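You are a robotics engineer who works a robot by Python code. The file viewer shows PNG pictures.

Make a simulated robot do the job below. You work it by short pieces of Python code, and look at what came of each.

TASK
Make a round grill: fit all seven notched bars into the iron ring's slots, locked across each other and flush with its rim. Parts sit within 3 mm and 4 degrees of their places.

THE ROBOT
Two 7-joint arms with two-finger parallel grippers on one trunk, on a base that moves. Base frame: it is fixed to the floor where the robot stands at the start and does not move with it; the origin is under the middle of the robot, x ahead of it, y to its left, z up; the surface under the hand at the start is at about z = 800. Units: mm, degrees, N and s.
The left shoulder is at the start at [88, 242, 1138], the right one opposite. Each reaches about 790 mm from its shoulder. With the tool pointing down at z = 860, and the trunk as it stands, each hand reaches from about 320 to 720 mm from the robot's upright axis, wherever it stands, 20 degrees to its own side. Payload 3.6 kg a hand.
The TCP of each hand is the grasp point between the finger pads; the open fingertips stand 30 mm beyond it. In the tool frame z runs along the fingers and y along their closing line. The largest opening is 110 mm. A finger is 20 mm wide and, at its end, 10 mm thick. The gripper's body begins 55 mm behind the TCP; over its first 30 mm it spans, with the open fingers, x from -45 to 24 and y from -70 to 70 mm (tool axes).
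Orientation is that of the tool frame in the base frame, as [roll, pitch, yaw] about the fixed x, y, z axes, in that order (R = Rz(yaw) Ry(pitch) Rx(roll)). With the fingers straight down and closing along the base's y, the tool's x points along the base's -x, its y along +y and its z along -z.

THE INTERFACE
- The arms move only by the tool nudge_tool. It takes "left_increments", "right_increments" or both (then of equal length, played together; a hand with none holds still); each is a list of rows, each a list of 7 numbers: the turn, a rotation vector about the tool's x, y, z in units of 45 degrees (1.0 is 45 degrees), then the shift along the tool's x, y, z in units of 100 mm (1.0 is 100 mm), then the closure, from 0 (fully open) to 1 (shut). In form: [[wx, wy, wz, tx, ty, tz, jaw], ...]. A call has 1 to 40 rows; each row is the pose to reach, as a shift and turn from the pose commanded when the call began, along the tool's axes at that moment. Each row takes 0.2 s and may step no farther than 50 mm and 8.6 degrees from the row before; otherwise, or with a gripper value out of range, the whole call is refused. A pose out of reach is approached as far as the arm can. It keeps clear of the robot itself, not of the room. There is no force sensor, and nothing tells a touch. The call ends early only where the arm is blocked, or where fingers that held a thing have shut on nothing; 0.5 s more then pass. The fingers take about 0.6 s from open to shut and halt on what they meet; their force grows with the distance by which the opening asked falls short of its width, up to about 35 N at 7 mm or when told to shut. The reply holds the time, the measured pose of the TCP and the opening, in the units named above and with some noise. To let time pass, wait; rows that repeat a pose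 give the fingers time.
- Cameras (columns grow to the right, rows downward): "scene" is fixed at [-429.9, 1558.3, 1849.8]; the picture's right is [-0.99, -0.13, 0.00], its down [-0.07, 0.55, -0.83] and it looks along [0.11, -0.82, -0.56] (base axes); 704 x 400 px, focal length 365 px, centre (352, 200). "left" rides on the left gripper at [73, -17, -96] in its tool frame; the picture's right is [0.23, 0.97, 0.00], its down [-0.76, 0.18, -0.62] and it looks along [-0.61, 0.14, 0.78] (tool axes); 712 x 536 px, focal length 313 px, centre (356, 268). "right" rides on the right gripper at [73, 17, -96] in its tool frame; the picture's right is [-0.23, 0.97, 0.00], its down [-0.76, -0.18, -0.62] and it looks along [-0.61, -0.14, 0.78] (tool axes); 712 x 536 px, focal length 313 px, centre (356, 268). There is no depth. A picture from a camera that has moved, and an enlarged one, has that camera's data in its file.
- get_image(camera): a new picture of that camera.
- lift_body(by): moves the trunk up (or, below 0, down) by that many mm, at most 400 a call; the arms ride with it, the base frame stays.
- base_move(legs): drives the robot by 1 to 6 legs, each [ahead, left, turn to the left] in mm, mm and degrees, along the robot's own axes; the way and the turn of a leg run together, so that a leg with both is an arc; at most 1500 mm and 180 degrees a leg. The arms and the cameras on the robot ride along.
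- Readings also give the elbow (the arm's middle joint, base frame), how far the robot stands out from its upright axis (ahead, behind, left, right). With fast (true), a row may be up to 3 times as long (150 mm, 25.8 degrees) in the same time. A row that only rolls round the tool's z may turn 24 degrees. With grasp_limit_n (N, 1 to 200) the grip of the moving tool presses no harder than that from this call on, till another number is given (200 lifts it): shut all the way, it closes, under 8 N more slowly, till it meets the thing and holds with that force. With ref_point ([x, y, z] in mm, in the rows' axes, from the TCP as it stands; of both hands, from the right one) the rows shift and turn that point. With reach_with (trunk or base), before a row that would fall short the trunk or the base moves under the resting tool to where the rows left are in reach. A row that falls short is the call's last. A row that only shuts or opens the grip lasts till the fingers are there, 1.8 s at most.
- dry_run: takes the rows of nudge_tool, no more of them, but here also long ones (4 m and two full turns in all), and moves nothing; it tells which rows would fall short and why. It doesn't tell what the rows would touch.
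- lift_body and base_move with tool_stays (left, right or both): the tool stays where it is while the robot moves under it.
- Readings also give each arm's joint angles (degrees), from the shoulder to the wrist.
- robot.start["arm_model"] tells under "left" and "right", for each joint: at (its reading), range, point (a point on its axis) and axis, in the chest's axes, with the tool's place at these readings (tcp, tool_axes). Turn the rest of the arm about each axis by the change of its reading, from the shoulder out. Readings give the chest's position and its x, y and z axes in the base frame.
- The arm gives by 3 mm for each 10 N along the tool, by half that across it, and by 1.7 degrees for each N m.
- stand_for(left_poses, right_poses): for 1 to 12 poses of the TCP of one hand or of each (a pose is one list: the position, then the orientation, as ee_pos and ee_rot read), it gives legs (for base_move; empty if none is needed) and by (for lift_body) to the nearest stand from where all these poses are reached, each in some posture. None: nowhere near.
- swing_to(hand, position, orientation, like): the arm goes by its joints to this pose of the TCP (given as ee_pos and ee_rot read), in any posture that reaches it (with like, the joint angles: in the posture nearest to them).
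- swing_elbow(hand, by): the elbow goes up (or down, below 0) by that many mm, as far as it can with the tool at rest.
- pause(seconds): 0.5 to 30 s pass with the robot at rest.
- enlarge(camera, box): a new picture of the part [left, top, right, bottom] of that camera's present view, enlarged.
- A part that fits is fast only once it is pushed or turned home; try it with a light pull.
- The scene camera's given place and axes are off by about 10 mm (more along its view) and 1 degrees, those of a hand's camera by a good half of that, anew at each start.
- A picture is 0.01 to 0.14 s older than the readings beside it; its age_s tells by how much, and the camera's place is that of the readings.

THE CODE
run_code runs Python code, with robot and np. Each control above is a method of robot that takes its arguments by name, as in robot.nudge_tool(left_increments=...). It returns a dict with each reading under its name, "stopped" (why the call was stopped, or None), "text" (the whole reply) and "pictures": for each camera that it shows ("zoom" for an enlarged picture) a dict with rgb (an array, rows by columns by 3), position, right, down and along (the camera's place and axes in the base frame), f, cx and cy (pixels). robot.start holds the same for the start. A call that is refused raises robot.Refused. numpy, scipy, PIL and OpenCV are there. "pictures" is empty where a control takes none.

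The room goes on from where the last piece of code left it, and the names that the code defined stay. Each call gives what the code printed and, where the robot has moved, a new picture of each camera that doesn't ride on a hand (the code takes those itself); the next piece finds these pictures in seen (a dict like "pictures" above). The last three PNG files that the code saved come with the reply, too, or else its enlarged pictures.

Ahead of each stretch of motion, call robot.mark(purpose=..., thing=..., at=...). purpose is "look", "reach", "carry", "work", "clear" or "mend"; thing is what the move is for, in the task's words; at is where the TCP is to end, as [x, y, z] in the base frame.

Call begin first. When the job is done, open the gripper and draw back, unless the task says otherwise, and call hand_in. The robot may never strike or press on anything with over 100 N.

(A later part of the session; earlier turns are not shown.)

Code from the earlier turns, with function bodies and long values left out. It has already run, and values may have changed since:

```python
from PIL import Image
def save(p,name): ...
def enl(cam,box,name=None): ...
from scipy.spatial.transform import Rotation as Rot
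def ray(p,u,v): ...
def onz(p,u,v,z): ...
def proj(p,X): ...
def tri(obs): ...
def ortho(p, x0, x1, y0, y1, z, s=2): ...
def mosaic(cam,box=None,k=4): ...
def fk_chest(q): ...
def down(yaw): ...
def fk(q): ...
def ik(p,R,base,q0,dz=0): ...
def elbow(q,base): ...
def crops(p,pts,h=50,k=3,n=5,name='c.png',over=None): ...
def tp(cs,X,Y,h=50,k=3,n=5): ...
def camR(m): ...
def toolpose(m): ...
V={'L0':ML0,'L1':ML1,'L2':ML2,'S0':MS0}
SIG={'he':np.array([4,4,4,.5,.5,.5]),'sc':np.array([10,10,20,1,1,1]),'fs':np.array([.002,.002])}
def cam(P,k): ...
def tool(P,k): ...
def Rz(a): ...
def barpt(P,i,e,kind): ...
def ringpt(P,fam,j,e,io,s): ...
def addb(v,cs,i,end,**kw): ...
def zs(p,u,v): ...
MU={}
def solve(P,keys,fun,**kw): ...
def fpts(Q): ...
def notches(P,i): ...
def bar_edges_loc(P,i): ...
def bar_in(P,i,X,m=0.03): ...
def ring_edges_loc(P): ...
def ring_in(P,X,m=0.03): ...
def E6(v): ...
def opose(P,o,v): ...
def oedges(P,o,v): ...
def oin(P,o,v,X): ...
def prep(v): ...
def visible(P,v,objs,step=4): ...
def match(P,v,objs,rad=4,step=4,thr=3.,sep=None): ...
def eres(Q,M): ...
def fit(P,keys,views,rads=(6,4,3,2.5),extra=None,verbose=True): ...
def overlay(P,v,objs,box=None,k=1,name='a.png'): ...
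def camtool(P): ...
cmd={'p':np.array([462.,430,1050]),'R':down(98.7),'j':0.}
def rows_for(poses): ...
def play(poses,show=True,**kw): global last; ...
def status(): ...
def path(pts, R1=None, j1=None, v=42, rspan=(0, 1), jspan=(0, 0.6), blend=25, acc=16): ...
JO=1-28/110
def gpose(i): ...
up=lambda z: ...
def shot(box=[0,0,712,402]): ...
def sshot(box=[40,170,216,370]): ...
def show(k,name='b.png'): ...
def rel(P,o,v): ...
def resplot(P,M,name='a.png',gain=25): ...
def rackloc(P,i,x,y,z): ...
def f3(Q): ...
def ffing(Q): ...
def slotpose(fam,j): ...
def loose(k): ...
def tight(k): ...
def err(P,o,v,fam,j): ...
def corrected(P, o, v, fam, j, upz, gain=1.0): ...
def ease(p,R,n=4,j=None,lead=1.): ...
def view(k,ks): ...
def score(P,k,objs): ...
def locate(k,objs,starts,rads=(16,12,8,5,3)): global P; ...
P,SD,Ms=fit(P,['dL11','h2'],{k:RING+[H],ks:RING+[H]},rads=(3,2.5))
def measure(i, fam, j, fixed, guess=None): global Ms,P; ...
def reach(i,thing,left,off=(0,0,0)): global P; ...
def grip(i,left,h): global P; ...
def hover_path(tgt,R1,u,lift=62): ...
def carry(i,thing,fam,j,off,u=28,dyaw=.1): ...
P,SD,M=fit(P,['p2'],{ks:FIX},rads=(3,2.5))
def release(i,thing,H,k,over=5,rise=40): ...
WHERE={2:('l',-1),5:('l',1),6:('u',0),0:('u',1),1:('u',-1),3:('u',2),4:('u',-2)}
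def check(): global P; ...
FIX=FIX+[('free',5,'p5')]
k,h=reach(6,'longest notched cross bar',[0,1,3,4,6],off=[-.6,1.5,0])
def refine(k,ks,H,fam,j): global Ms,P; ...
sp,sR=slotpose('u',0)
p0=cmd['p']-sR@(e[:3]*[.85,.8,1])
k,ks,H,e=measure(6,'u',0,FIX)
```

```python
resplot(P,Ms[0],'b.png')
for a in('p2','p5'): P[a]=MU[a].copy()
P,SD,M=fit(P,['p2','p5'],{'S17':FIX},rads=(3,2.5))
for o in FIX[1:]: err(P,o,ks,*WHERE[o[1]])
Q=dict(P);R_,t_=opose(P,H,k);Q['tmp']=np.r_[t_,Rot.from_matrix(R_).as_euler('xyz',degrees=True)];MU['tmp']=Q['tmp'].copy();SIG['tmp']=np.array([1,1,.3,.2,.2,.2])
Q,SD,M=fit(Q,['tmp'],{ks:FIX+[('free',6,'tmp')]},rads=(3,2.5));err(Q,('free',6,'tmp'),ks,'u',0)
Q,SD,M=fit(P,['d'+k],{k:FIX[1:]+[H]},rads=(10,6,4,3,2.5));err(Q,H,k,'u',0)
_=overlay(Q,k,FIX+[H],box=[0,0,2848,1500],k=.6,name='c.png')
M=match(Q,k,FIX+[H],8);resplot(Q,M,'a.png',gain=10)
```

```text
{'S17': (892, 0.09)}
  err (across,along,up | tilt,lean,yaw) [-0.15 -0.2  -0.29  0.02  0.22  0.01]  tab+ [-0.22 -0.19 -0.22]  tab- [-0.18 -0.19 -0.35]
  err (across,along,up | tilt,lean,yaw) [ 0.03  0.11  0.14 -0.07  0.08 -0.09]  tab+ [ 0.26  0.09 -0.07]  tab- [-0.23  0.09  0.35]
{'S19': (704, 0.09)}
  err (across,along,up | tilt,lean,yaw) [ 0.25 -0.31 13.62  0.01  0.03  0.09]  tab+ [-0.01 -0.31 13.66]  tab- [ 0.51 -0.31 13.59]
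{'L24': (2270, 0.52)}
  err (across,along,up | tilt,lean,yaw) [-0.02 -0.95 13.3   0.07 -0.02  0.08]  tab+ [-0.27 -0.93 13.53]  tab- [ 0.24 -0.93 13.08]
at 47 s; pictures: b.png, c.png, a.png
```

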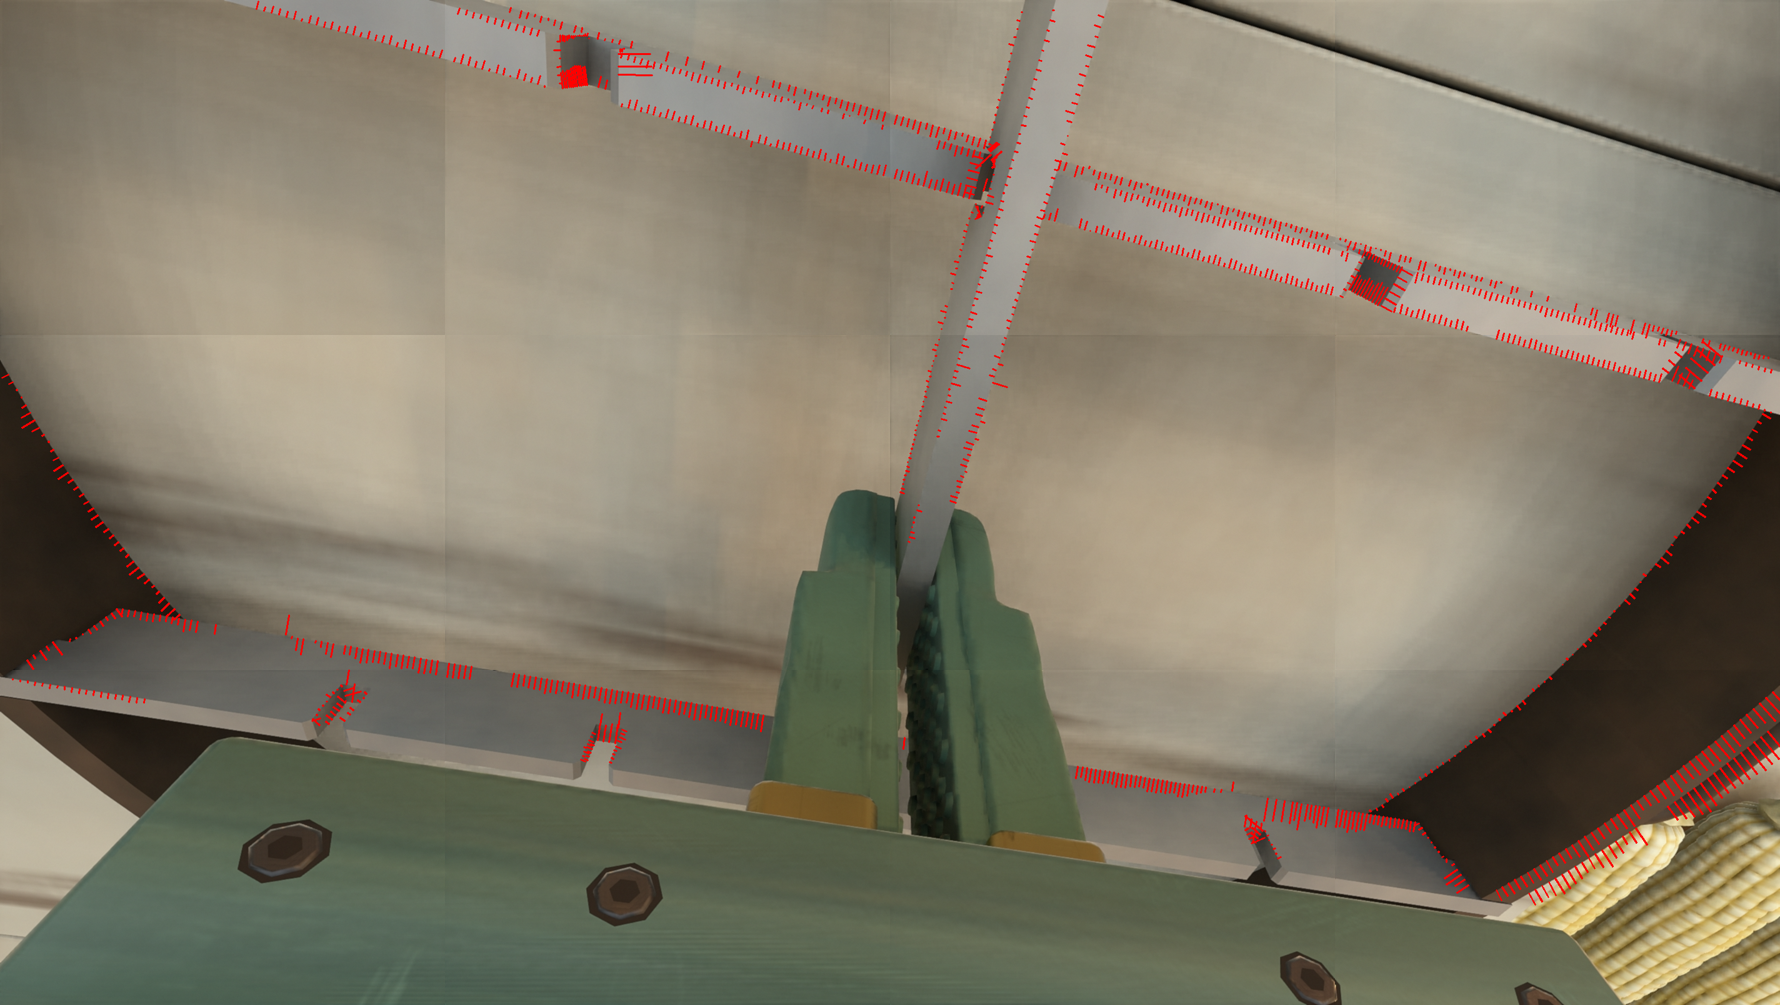

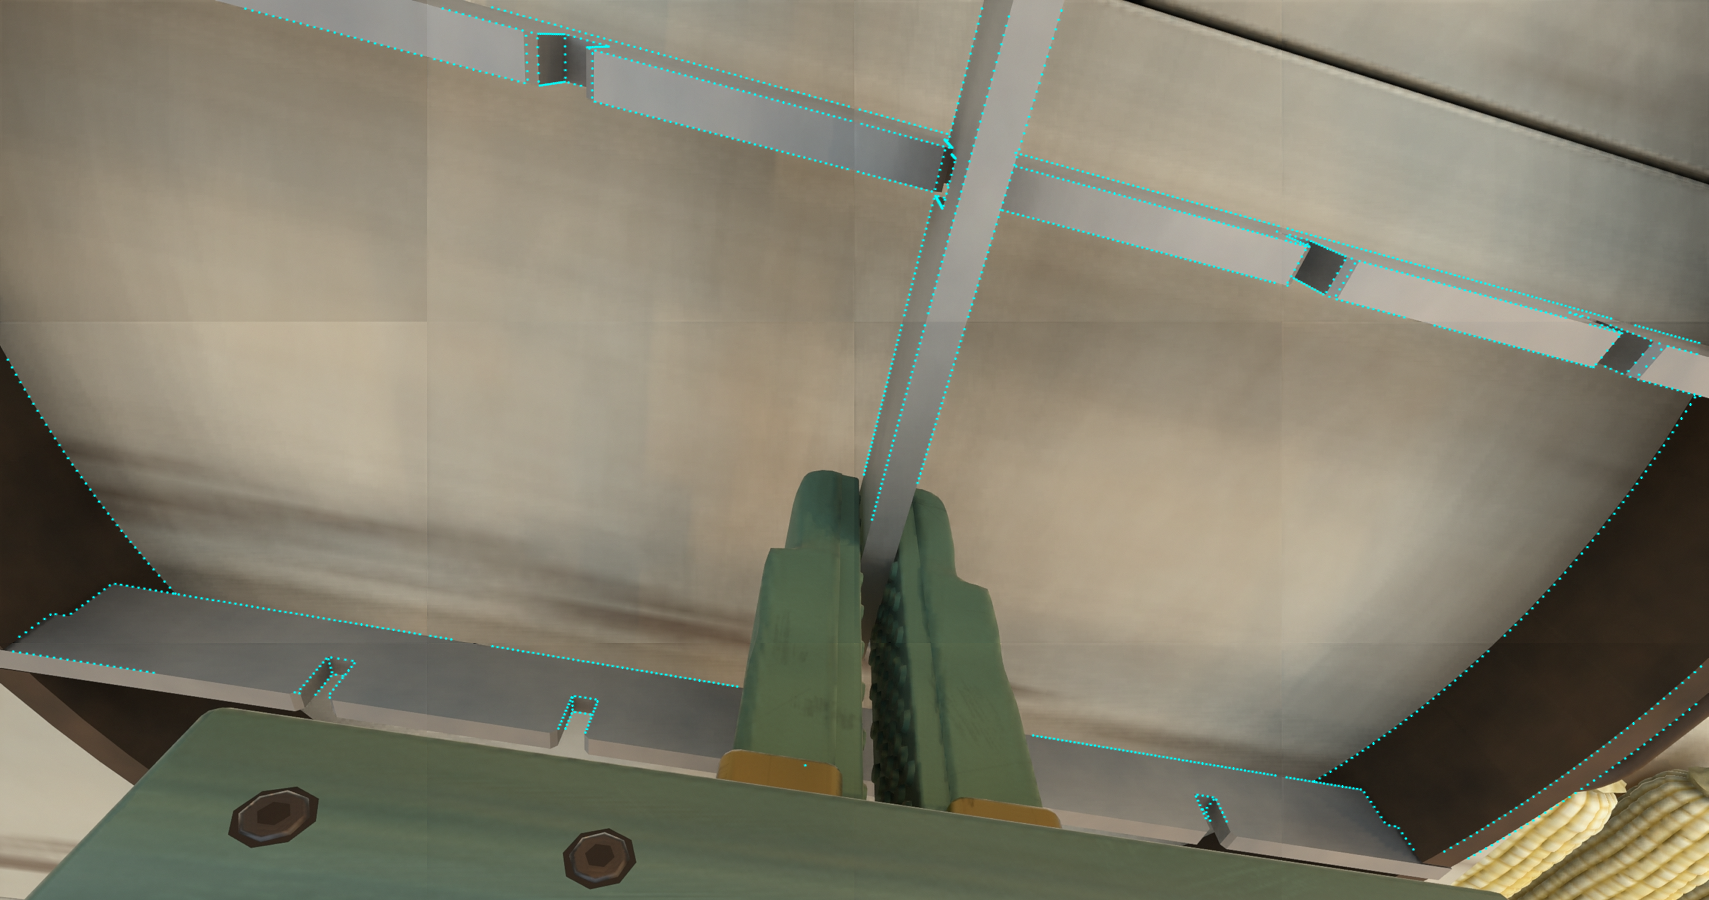

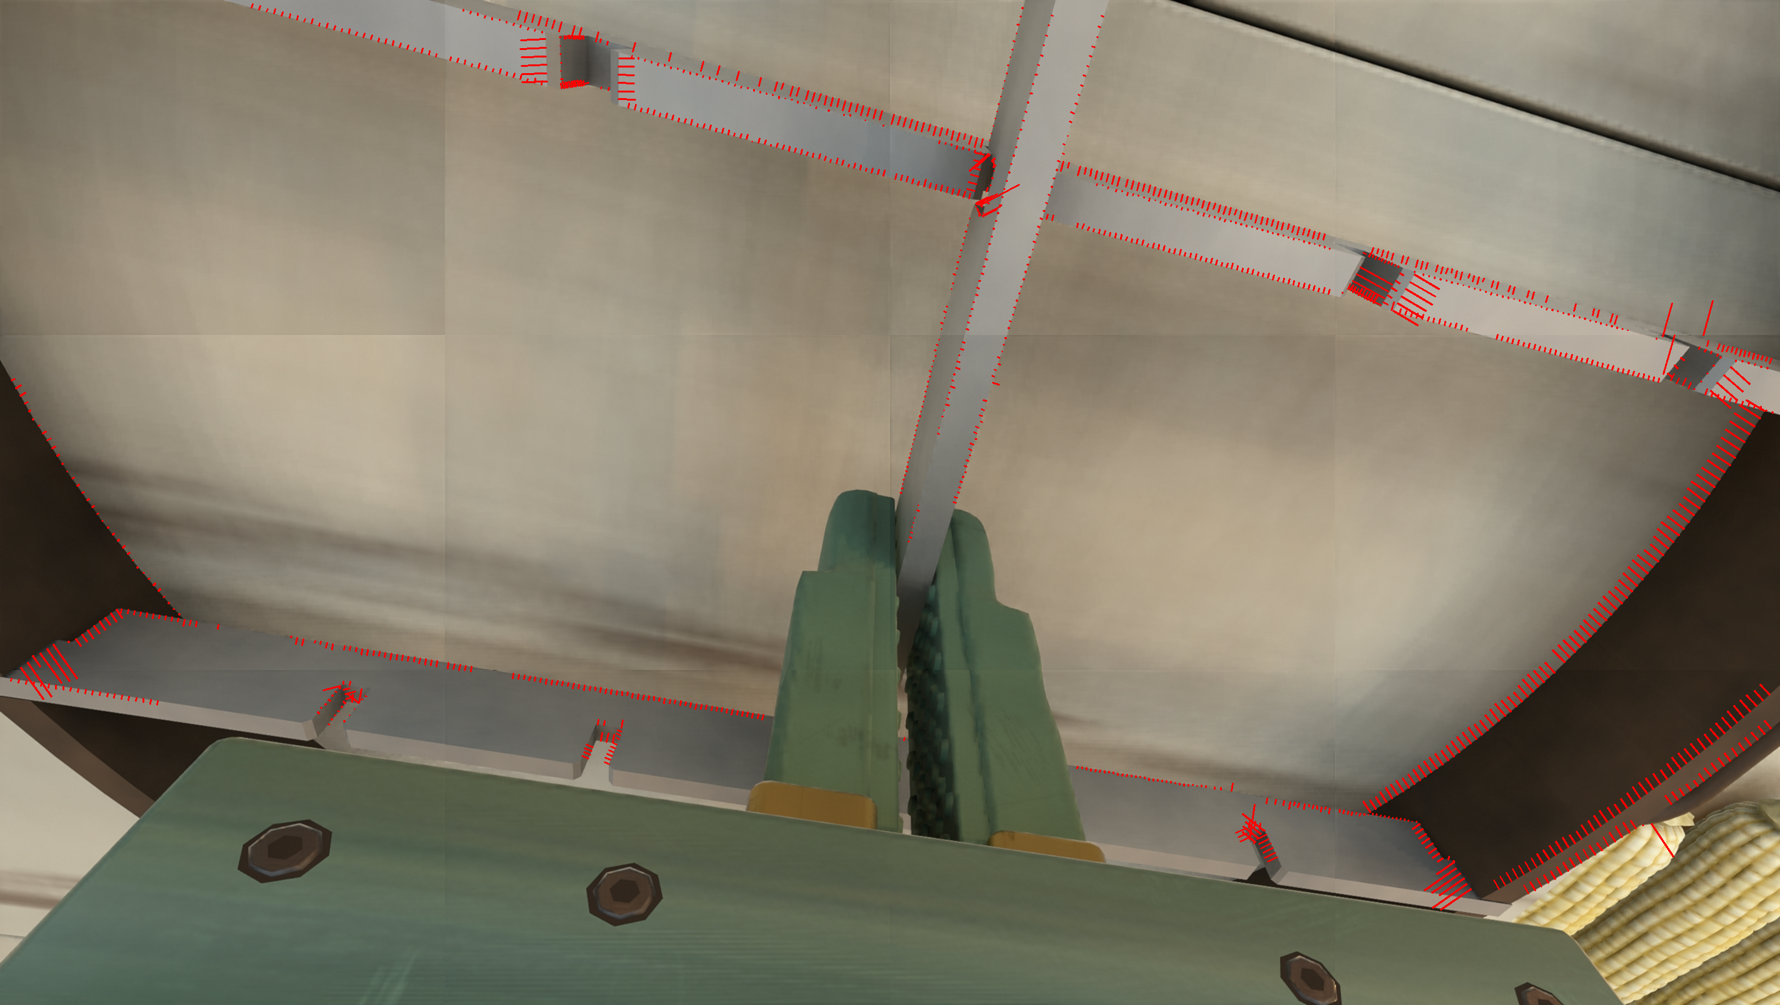

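```python
for a,(ax,al) in(('p2',(-.4,0.05)),('p5',(-.1,.2))):
    s_,R_=slotpose(*WHERE[int(a[1])]);P[a]=np.r_[s_+R_@[ax,al,-.05],0,0,P['ring'][3]];MU[a]=P[a].copy();SIG[a]=np.array([.3,.3,.1,.03,.6,.05])
p0=cmd['p']-sR@[.3,-.55,13.6]
r=play([(p0+sR@[a,0,u],cmd['R'],1.) for a,u in[(.1,12.3),(-.1,11),(-.5,10),(-.1,8.5)]])
k,ks,H,e=measure(6,'u',0,FIX)
```

```text
t 47.8 cmd [450.85 780.16 869.94] | cam-cmd [1.23 0.88 0.21] [0.11 0.09 0.17] | read-cmd [-0.25  1.04 -0.14] [-179.9, -0.1, -171.6] open 4.9 q [ 106.   93. -108.   96.  115.  -91.   44.]
    [-0.5  -0.32 -0.05 -0.21 -0.01 -0.06] [2339, 677] [0.35, 0.11]
    [-0.5  -0.32 -0.05 -0.21 -0.01 -0.06] [2339, 677] [0.35, 0.11]
  L25 S20 held [ 0.21 -2.09 -6.8  -0.06 -0.05 -0.09] true-cmd [0.72 0.57 0.15] [-0.1   0.08  0.11]
  err (across,along,up | tilt,lean,yaw) [0.27 0.16 9.04 0.03 0.03 0.06]  tab+ [0.07 0.17 9.15]  tab- [0.45 0.17 8.94]
at 48 s; pictures: scene, a.png
```

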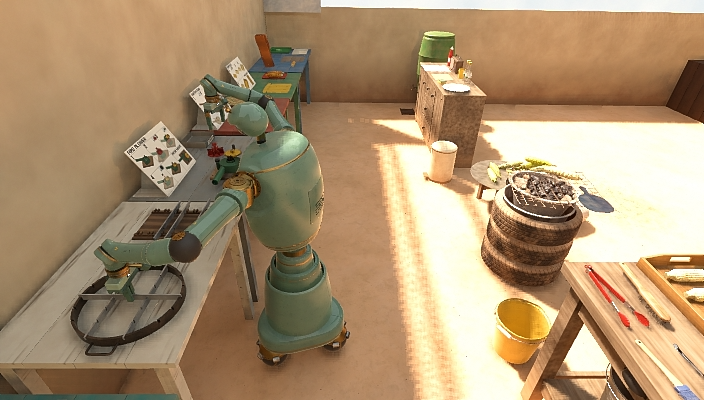

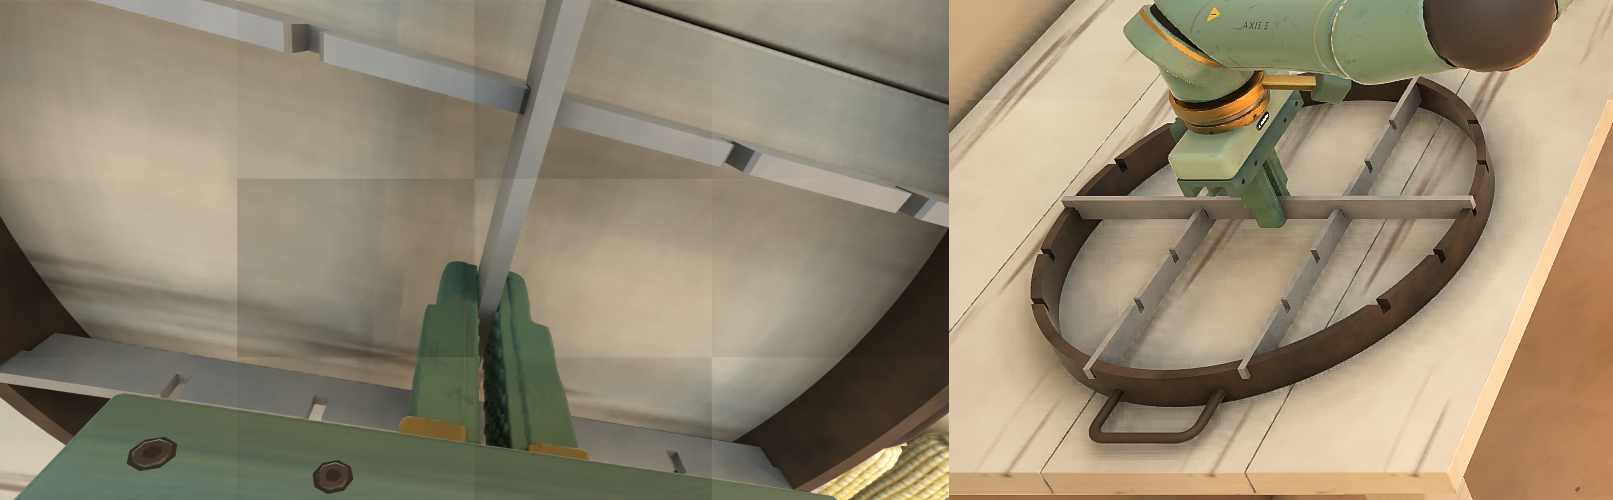

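```python
seat=cmd['p']+up(-e[2])
robot.mark(purpose='work',thing='longest notched cross bar',at=seat.tolist())
r=play([(seat+up(u),cmd['R'],1.) for u in(6,1,-4,-8,-9)])
k,ks,H,e=measure(6,'u',0,FIX,0)
if e[2]<.8:
    r=play([(seat+up(u),cmd['R'],1.) for u in(-4,1,2.5)])
    k,ks,H,e=measure(6,'u',0,FIX,[0,2.5])
```

```text
t 49.0 cmd [450.85 780.16 851.89] | cam-cmd [0.26 0.04 8.48] [ 0.04 -0.04  0.15] | read-cmd [0.75 0.74 8.51] [179.9, 0.1, -171.6] open 4.9 q [ 104.   92. -109.   95.  114.  -88.   43.]
    [ 0.34  0.52  0.51 -0.   -0.07 -0.05] [2117, 736] [0.4, 0.1]
    [ 0.34  0.52  0.51 -0.   -0.07 -0.05] [2117, 736] [0.4, 0.1]
  L26 S21 held [ 0.16 -1.91 -6.45  0.04 -0.09 -0.05] true-cmd [0.6  0.57 8.99] [ 0.04 -0.12  0.1 ]
  err (across,along,up | tilt,lean,yaw) [ 0.25  0.43  0.2  -0.08 -0.12  0.1 ]  tab+ [-0.04  0.42 -0.04]  tab- [0.59 0.42 0.43]
t 50.0 cmd [450.85 780.16 863.39] | cam-cmd [1.11 1.71 1.  ] [-0.03  0.08  0.05] | read-cmd [-0.95 -0.56  1.01] [-180.0, -0.2, -171.7] open 4.9 q [ 104.   93. -108.   96.  115.  -90.   44.]
    [ 0.68  0.43 -1.33 -0.21  0.53  0.  ] [1005, 688] [0.33, 0.12]
    [-0.79 -1.49 -0.77 -0.06  0.    0.02] [2101, 686] [0.42, 0.11]
    [-0.79 -1.49 -0.77 -0.06  0.    0.02] [2100, 685] [0.42, 0.11]
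  L27 S22 held [ 0.22 -2.04 -6.79  0.07 -0.05 -0.12] true-cmd [0.32 0.22 0.23] [-0.09  0.08  0.06]
  err (across,along,up | tilt,lean,yaw) [-0.01  0.67  2.59  0.17  0.02 -0.01]  tab+ [0.02 0.7  3.1 ]  tab- [-0.04  0.7   2.09]
at 50 s; pictures: scene, a.png
```

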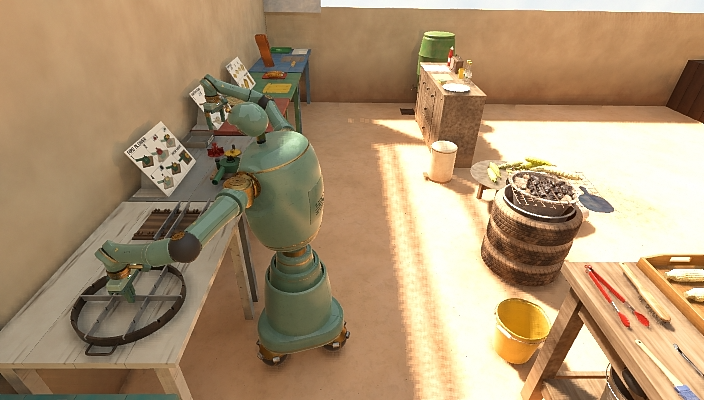

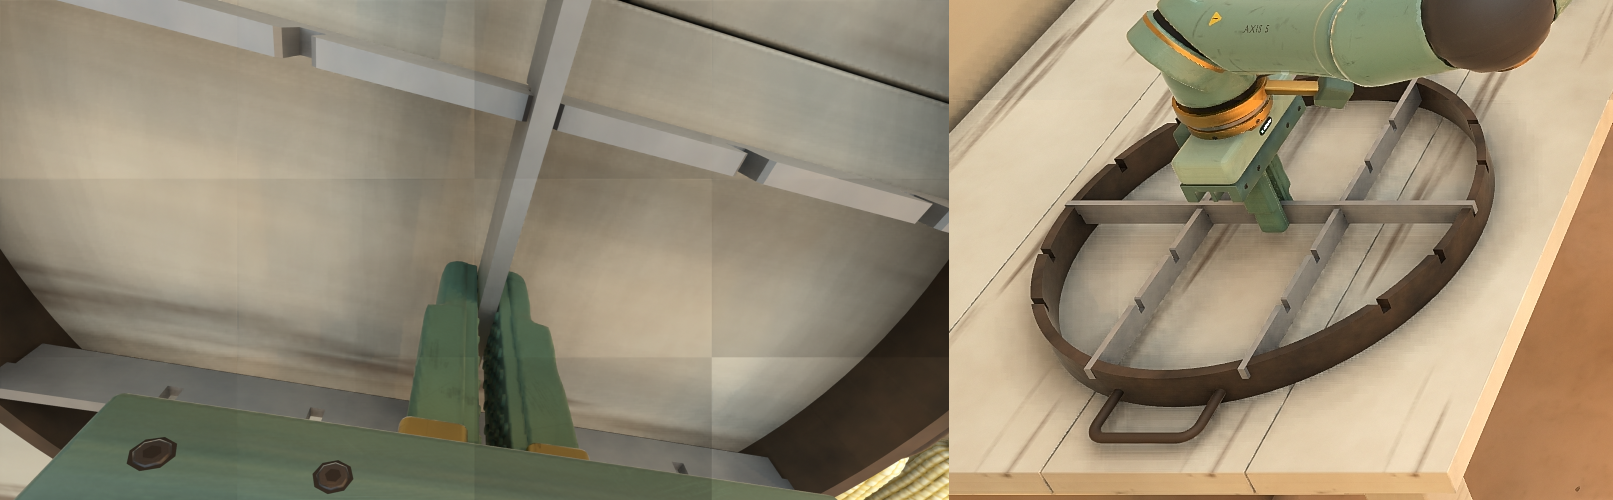

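```python
seat=seat+sR@[0,-.3,0]
r=play([(seat+up(u),cmd['R'],1.) for u in(-1,-5)])
k,ks,H,e=measure(6,'u',0,FIX,0)
assert abs(e[2])<.8
release(6,'longest notched cross bar',H,k)
FIX=FIX+[('free',6,'p6')]
k,h=reach(0,'first medium notched cross bar',[0,1,3,4],off=[-.6,.3,0])
def check():
    ks=sshot();Q,SD,M=fit(P,[o[2] for o in FIX[1:]],{ks:FIX},rads=(3,2.5))
    for o in FIX[1:]: print(o[1],end='');err(Q,o,ks,*WHERE[o[1]])
    Image.fromarray(V[ks]['rgb'][980:1480,200:864]).resize((996,750),Image.BICUBIC).save('c.png')
check()
```

```text
t 50.7 cmd [451.15 780.2  855.89] | cam-cmd [ 1.23 -1.06  5.13] [ 0.   -0.01 -0.09] | read-cmd [-1.25  1.3   6.11] [179.9, 0.0, -171.7] open 4.9 q [ 104.   92. -108.   95.  114.  -88.   43.]
    [ 0.66  1.19 -0.77  0.17  0.23  0.13] [975, 737] [0.35, 0.11]
    [-1.13  1.22 -0.14 -0.03 -0.07  0.12] [2079, 736] [0.42, 0.11]
  L28 S23 held [ 0.16 -1.92 -6.36  0.02 -0.08 -0.08] true-cmd [0.1  0.17 4.99] [-0.03 -0.08  0.03]
  err (across,along,up | tilt,lean,yaw) [-0.08  0.69  0.28 -0.06 -0.05  0.  ]  tab+ [-0.09  0.67  0.11]  tab- [-0.06  0.67  0.46]
t 56.1 cmd [392.56 302.83 869.3 ] | cam-cmd [2.61 0.88 2.05] [-0.12 -0.02 -0.13] | read-cmd [0.64 0.37 2.1 ] [-180.0, 0.1, 98.1] open 27.5 q [  98.   30. -102.  125.  109.  -96.   49.]
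   start [0 0 0 0 0 0] -> [-1.22 -0.14  0.3  -0.04 -0.02 -0.  ] 2185
   start [-0.4  0.6  0.4  0.   0.   0. ] -> [-1.22 -0.14  0.3  -0.04 -0.02 -0.  ] 2185
L29 bar in hand [-0.93 -0.89 -9.36  0.17  0.01  0.14]
{'S24': (913, 0.08)}
2  err (across,along,up | tilt,lean,yaw) [-0.32 -0.07 -0.03  0.    0.25  0.  ]  tab+ [-0.39 -0.07 -0.03]  tab- [-0.36 -0.07 -0.04]
5  err (across,along,up | tilt,lean,yaw) [-0.31  0.05 -0.05  0.    0.2  -0.01]  tab+ [-0.33  0.05 -0.05]  tab- [-0.38  0.05 -0.06]
6  err (across,along,up | tilt,lean,yaw) [-0.18  0.69  0.31 -0.05 -0.    0.02]  tab+ [-0.22  0.68  0.17]  tab- [-0.13  0.68  0.46]
at 56 s; pictures: scene, a.png, b.png, c.png
```

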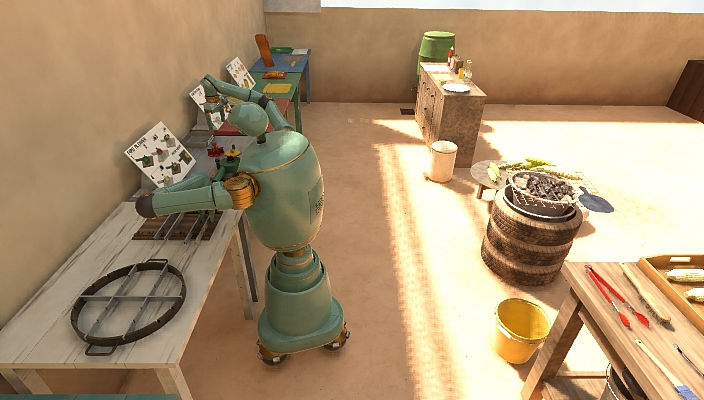

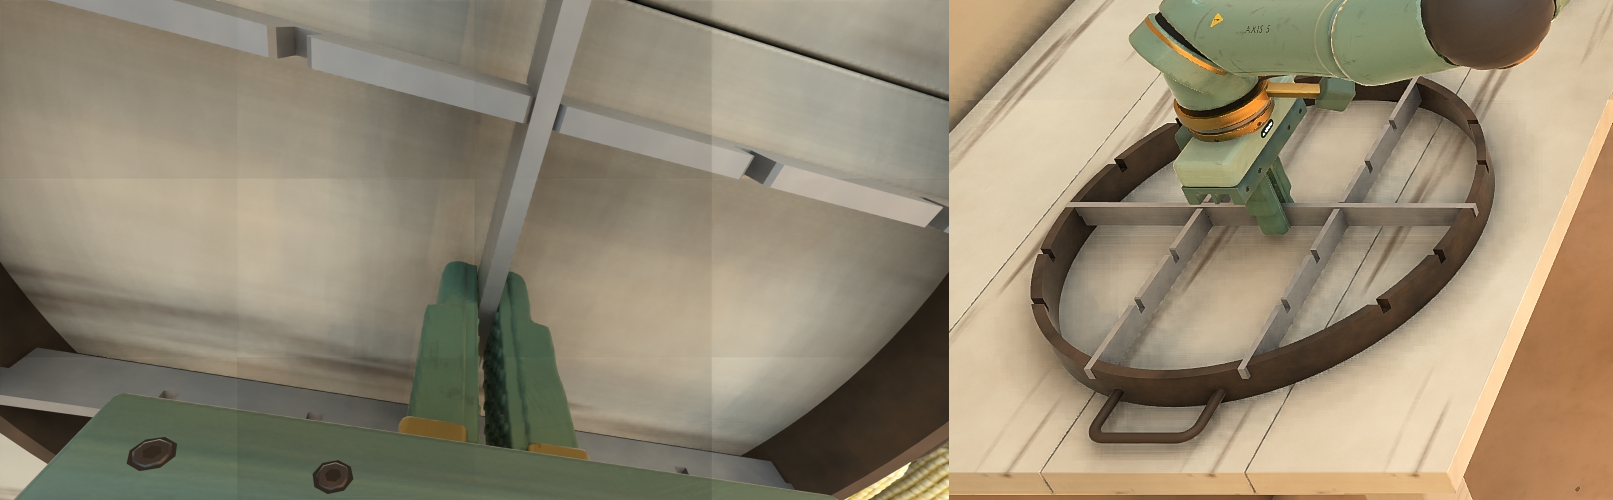

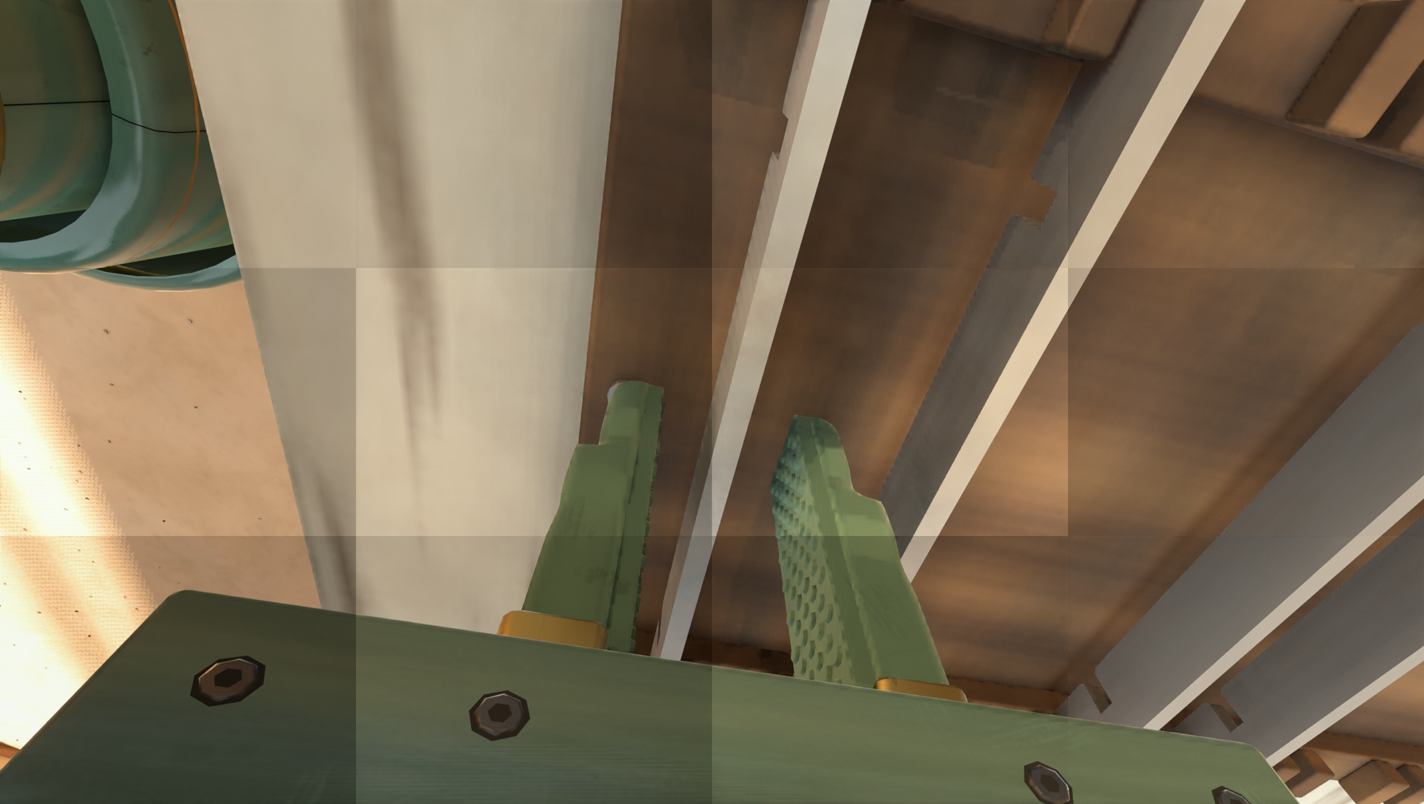

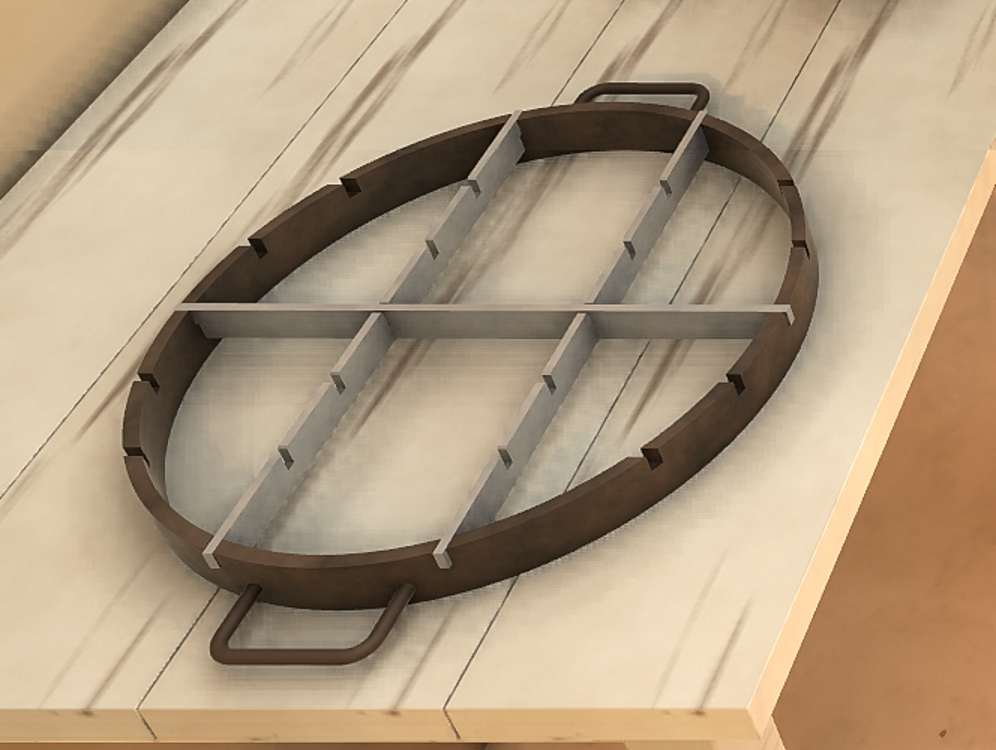

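```python
for a,(ax,al) in(('p2',(-.35,0.0)),('p5',(-.3,.1))):
    s_,R_=slotpose(*WHERE[int(a[1])]);P[a]=np.r_[s_+R_@[ax,al,-.05],0,0.1,P['ring'][3]];MU[a]=P[a].copy()
WHERE.update({0:('u',-1),1:('u',1),3:('u',-2),4:('u',2)})
grip(0,[0,1,3,4],h)
tgt,Rn=carry(0,'first medium notched cross bar','u',-1,np.array([-1.0,-.2,0]),dyaw=0.0)
k,ks,H,e=measure(0,'u',-1,FIX)
```

```text
t 56.8 cmd [392.56 302.83 869.3 ] | cam-cmd [1.67 0.2  3.2 ] [-0.23 -0.05 -0.13] | read-cmd [0.74 1.97 3.1 ] [-180.0, 0.2, 98.1] open 4.6 q [  98.   30. -102.  125.  109.  -96.   49.]
   start [-0.4  0.6  0.2  0.   0.   0. ] -> [-1.13  1.35 -0.26  0.05  0.06  0.05] 1418
   start [0 0 0 0 0 0] -> [-1.13  1.35 -0.26  0.05  0.06  0.05] 1418
  from rack [-0.2  -1.8  -9.95  0.18 -0.04  0.07]
{'L30': (457, 0.11)}
  held [  0.17  -1.77 -10.11   0.14   0.     0.02]
t 60.8 cmd [458.45 728.87 892.35] | cam-cmd [ 0.54  0.22 -0.16] [-0.14 -0.21 -0.22] | read-cmd [-1.05  0.13 -0.55] [-179.8, 0.3, -171.9] open 4.7 q [ 106.   92. -105.  104.  117.  -96.   56.]
    [-0.4  -0.2   0.33 -0.09  0.03  0.13] [3609, 857] [0.4, 0.09]
    [-0.4  -0.2   0.33 -0.09  0.03  0.13] [3609, 857] [0.4, 0.09]
  L31 S25 held [ 0.16 -1.74 -9.82  0.16 -0.06 -0.05] true-cmd [0.13 0.02 0.18] [-0.23 -0.18 -0.09]
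  err (across,along,up | tilt,lean,yaw) [-0.11  0.89 28.47  0.01  0.19 -0.13]  tab+ [ 0.23  0.9  28.5 ]  tab- [-0.54  0.9  28.44]
at 61 s; pictures: scene, a.png
```

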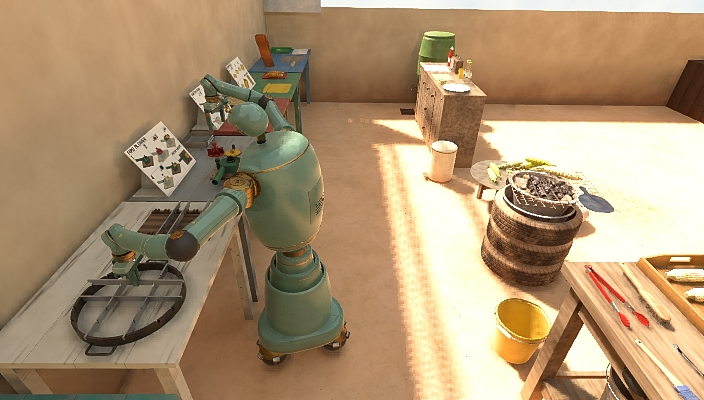

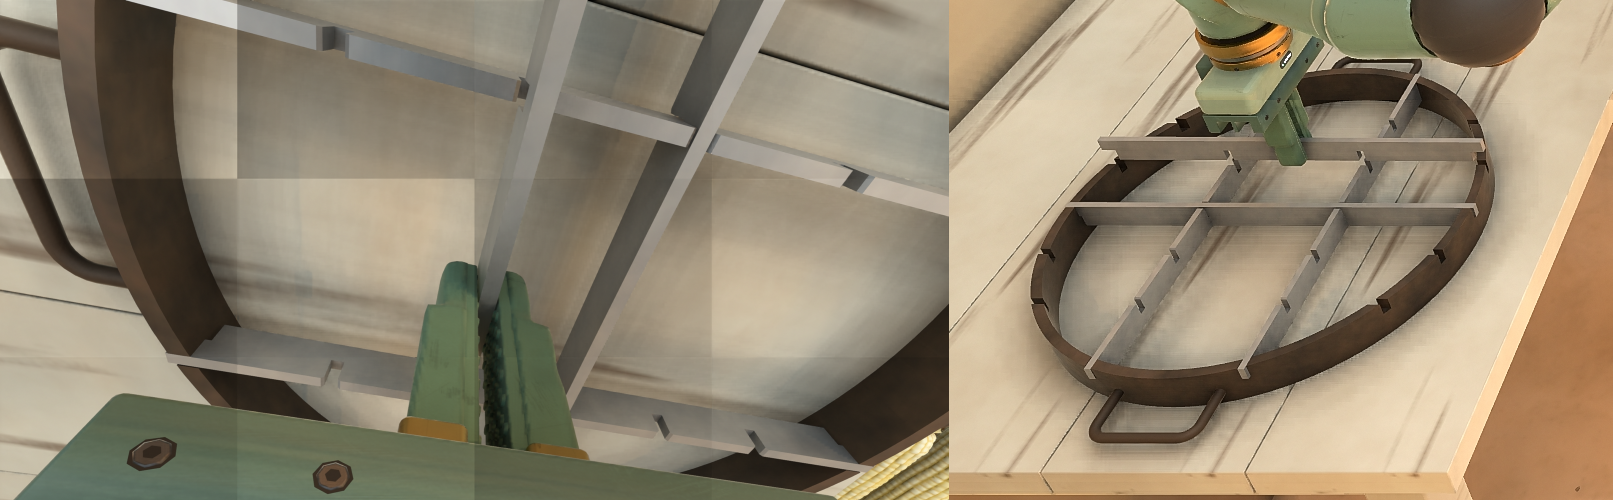

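```python
def enter(e,fam,j,gain=.85):
    sp,sR=slotpose(fam,j);p0=cmd['p']-sR@[(e[0]-.1)*gain,(e[1]-.25)*gain,e[2]];R=Rz(-.6*(e[5]-.02))@cmd['R']
    play([(p0+sR@[a,0,u],R,1.) for a,u in[(0,26),(0,22.5),(0,17),(0,13.5),(0,11.5),(.45,10.5),(-.3,9.3)]])
    return p0
p0=enter(e,'u',-1)
k,ks,H,e=measure(0,'u',-1,FIX)
```

```text
t 62.7 cmd [459.01 728.83 873.18] | cam-cmd [-0.28  0.62 -1.71] [-0.14 -0.27 -0.18] | read-cmd [-1.01  0.87 -0.88] [-179.8, 0.3, -171.8] open 4.7 q [ 104.   91. -106.  103.  114.  -91.   54.]
    [ 0.27  0.01  1.37 -0.08 -0.02 -0.04] [2771, 823] [0.48, 0.1]
    [ 0.27  0.01  1.37 -0.08 -0.02 -0.04] [2771, 823] [0.48, 0.1]
  L32 S26 held [ 0.14 -1.75 -9.72  0.2  -0.09 -0.02] true-cmd [-0.01  0.63 -0.34] [-0.22 -0.29 -0.21]
  err (across,along,up | tilt,lean,yaw) [ 0.37  0.37  8.89 -0.06  0.17 -0.14]  tab+ [0.76 0.36 8.72]  tab- [-0.08  0.36  9.05]
at 63 s; pictures: scene, a.png
```

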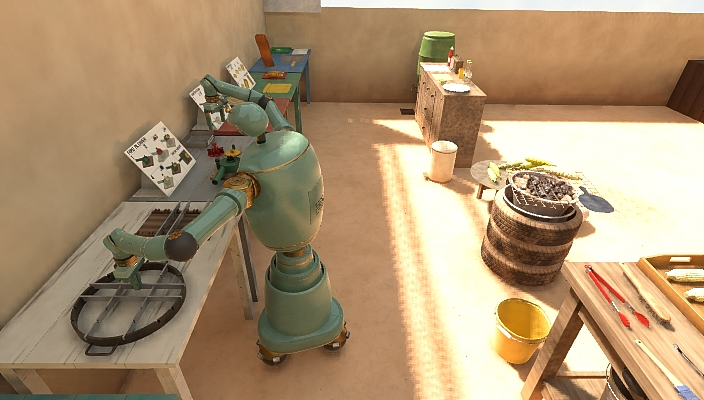

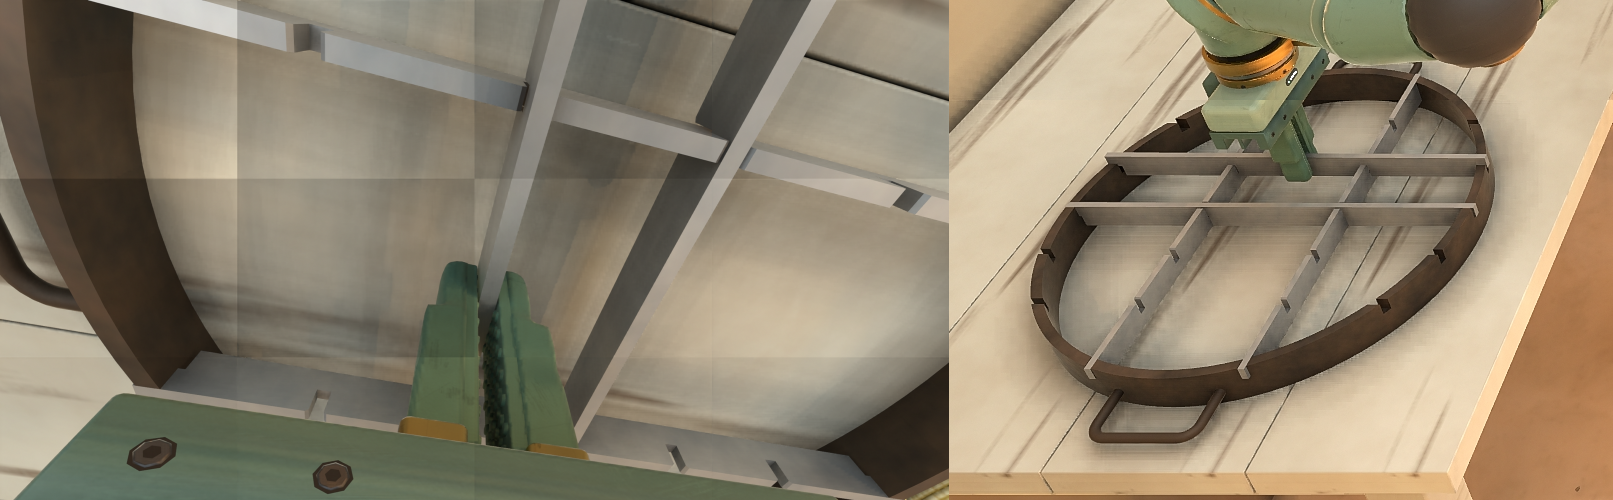

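```python
def press(i,thing,e):
    seat=cmd['p']+up(-e[2]);robot.mark(purpose='work',thing=thing,at=seat.tolist())
    play([(seat+up(u),cmd['R'],1.) for u in(6,1,-4,-7)])
    return measure(i,*WHERE[i],FIX,0)
k,ks,H,e=press(0,'first medium notched cross bar',e)
assert abs(e[2])<.8 and abs(e[3])<.25
release(0,'first medium notched cross bar',H,k,over=7)
FIX=FIX+[('free',0,'p0')]
k,h=reach(1,'second medium notched cross bar',[1,3,4],off=[-1,-.3,-1])
check()
```

```text
t 63.6 cmd [459.01 728.83 857.29] | cam-cmd [1.27 0.88 6.61] [ 0.02 -0.24 -0.19] | read-cmd [0.49 1.37 5.81] [-179.9, 0.3, -171.8] open 4.7 q [ 102.   90. -106.  102.  113.  -89.   53.]
    [ 0.71  0.14  0.09 -0.34  0.36  0.  ] [1238, 809] [0.36, 0.11]
    [-0.92 -0.17  0.48 -0.13 -0.    0.01] [2754, 810] [0.43, 0.11]
  L33 S27 held [ 0.16 -1.84 -9.84  0.25 -0.09  0.  ] true-cmd [0.35 0.71 7.09] [-0.11 -0.24 -0.18]
  err (across,along,up | tilt,lean,yaw) [ 0.43 -0.09  0.31  0.02  0.05 -0.09]  tab+ [ 0.68 -0.08  0.38]  tab- [ 0.17 -0.08  0.24]
t 68.6 cmd [437.68 308.79 868.3 ] | cam-cmd [ 0.44 -1.64 -0.16] [-0.15  0.09  0.05] | read-cmd [ 1.22 -0.99 -1.  ] [180.0, 0.1, 98.3] open 27.8 q [ 95.  32. -99. 116. 110. -98.  40.]
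   start [0 0 0 0 0 0] -> [ 0.49  0.71 -0.93  0.11 -0.02  0.05] 1933
   start [-0.4  0.6  0.4  0.   0.   0. ] -> [ 0.49  0.71 -0.93  0.11 -0.02  0.05] 1933
L34 bar in hand [ 0.25  1.21 -4.91  0.04 -0.08 -0.11]
{'S28': (935, 0.08)}
2  err (across,along,up | tilt,lean,yaw) [-0.2  -0.04 -0.04 -0.    0.24  0.03]  tab+ [-0.33 -0.04 -0.04]  tab- [-0.18 -0.04 -0.03]
5  err (across,along,up | tilt,lean,yaw) [-0.22  0.07 -0.04 -0.    0.18  0.01]  tab+ [-0.3   0.07 -0.05]  tab- [-0.22  0.07 -0.04]
6  err (across,along,up | tilt,lean,yaw) [-0.2   0.69  0.32 -0.04 -0.03  0.02]  tab+ [-0.25  0.68  0.19]  tab- [-0.13  0.68  0.45]
0  err (across,along,up | tilt,lean,yaw) [ 0.39 -0.13  0.34  0.04  0.16 -0.07]  tab+ [ 0.56 -0.12  0.44]  tab- [ 0.15 -0.12  0.24]
at 69 s; pictures: scene, a.png, b.png, c.png
```

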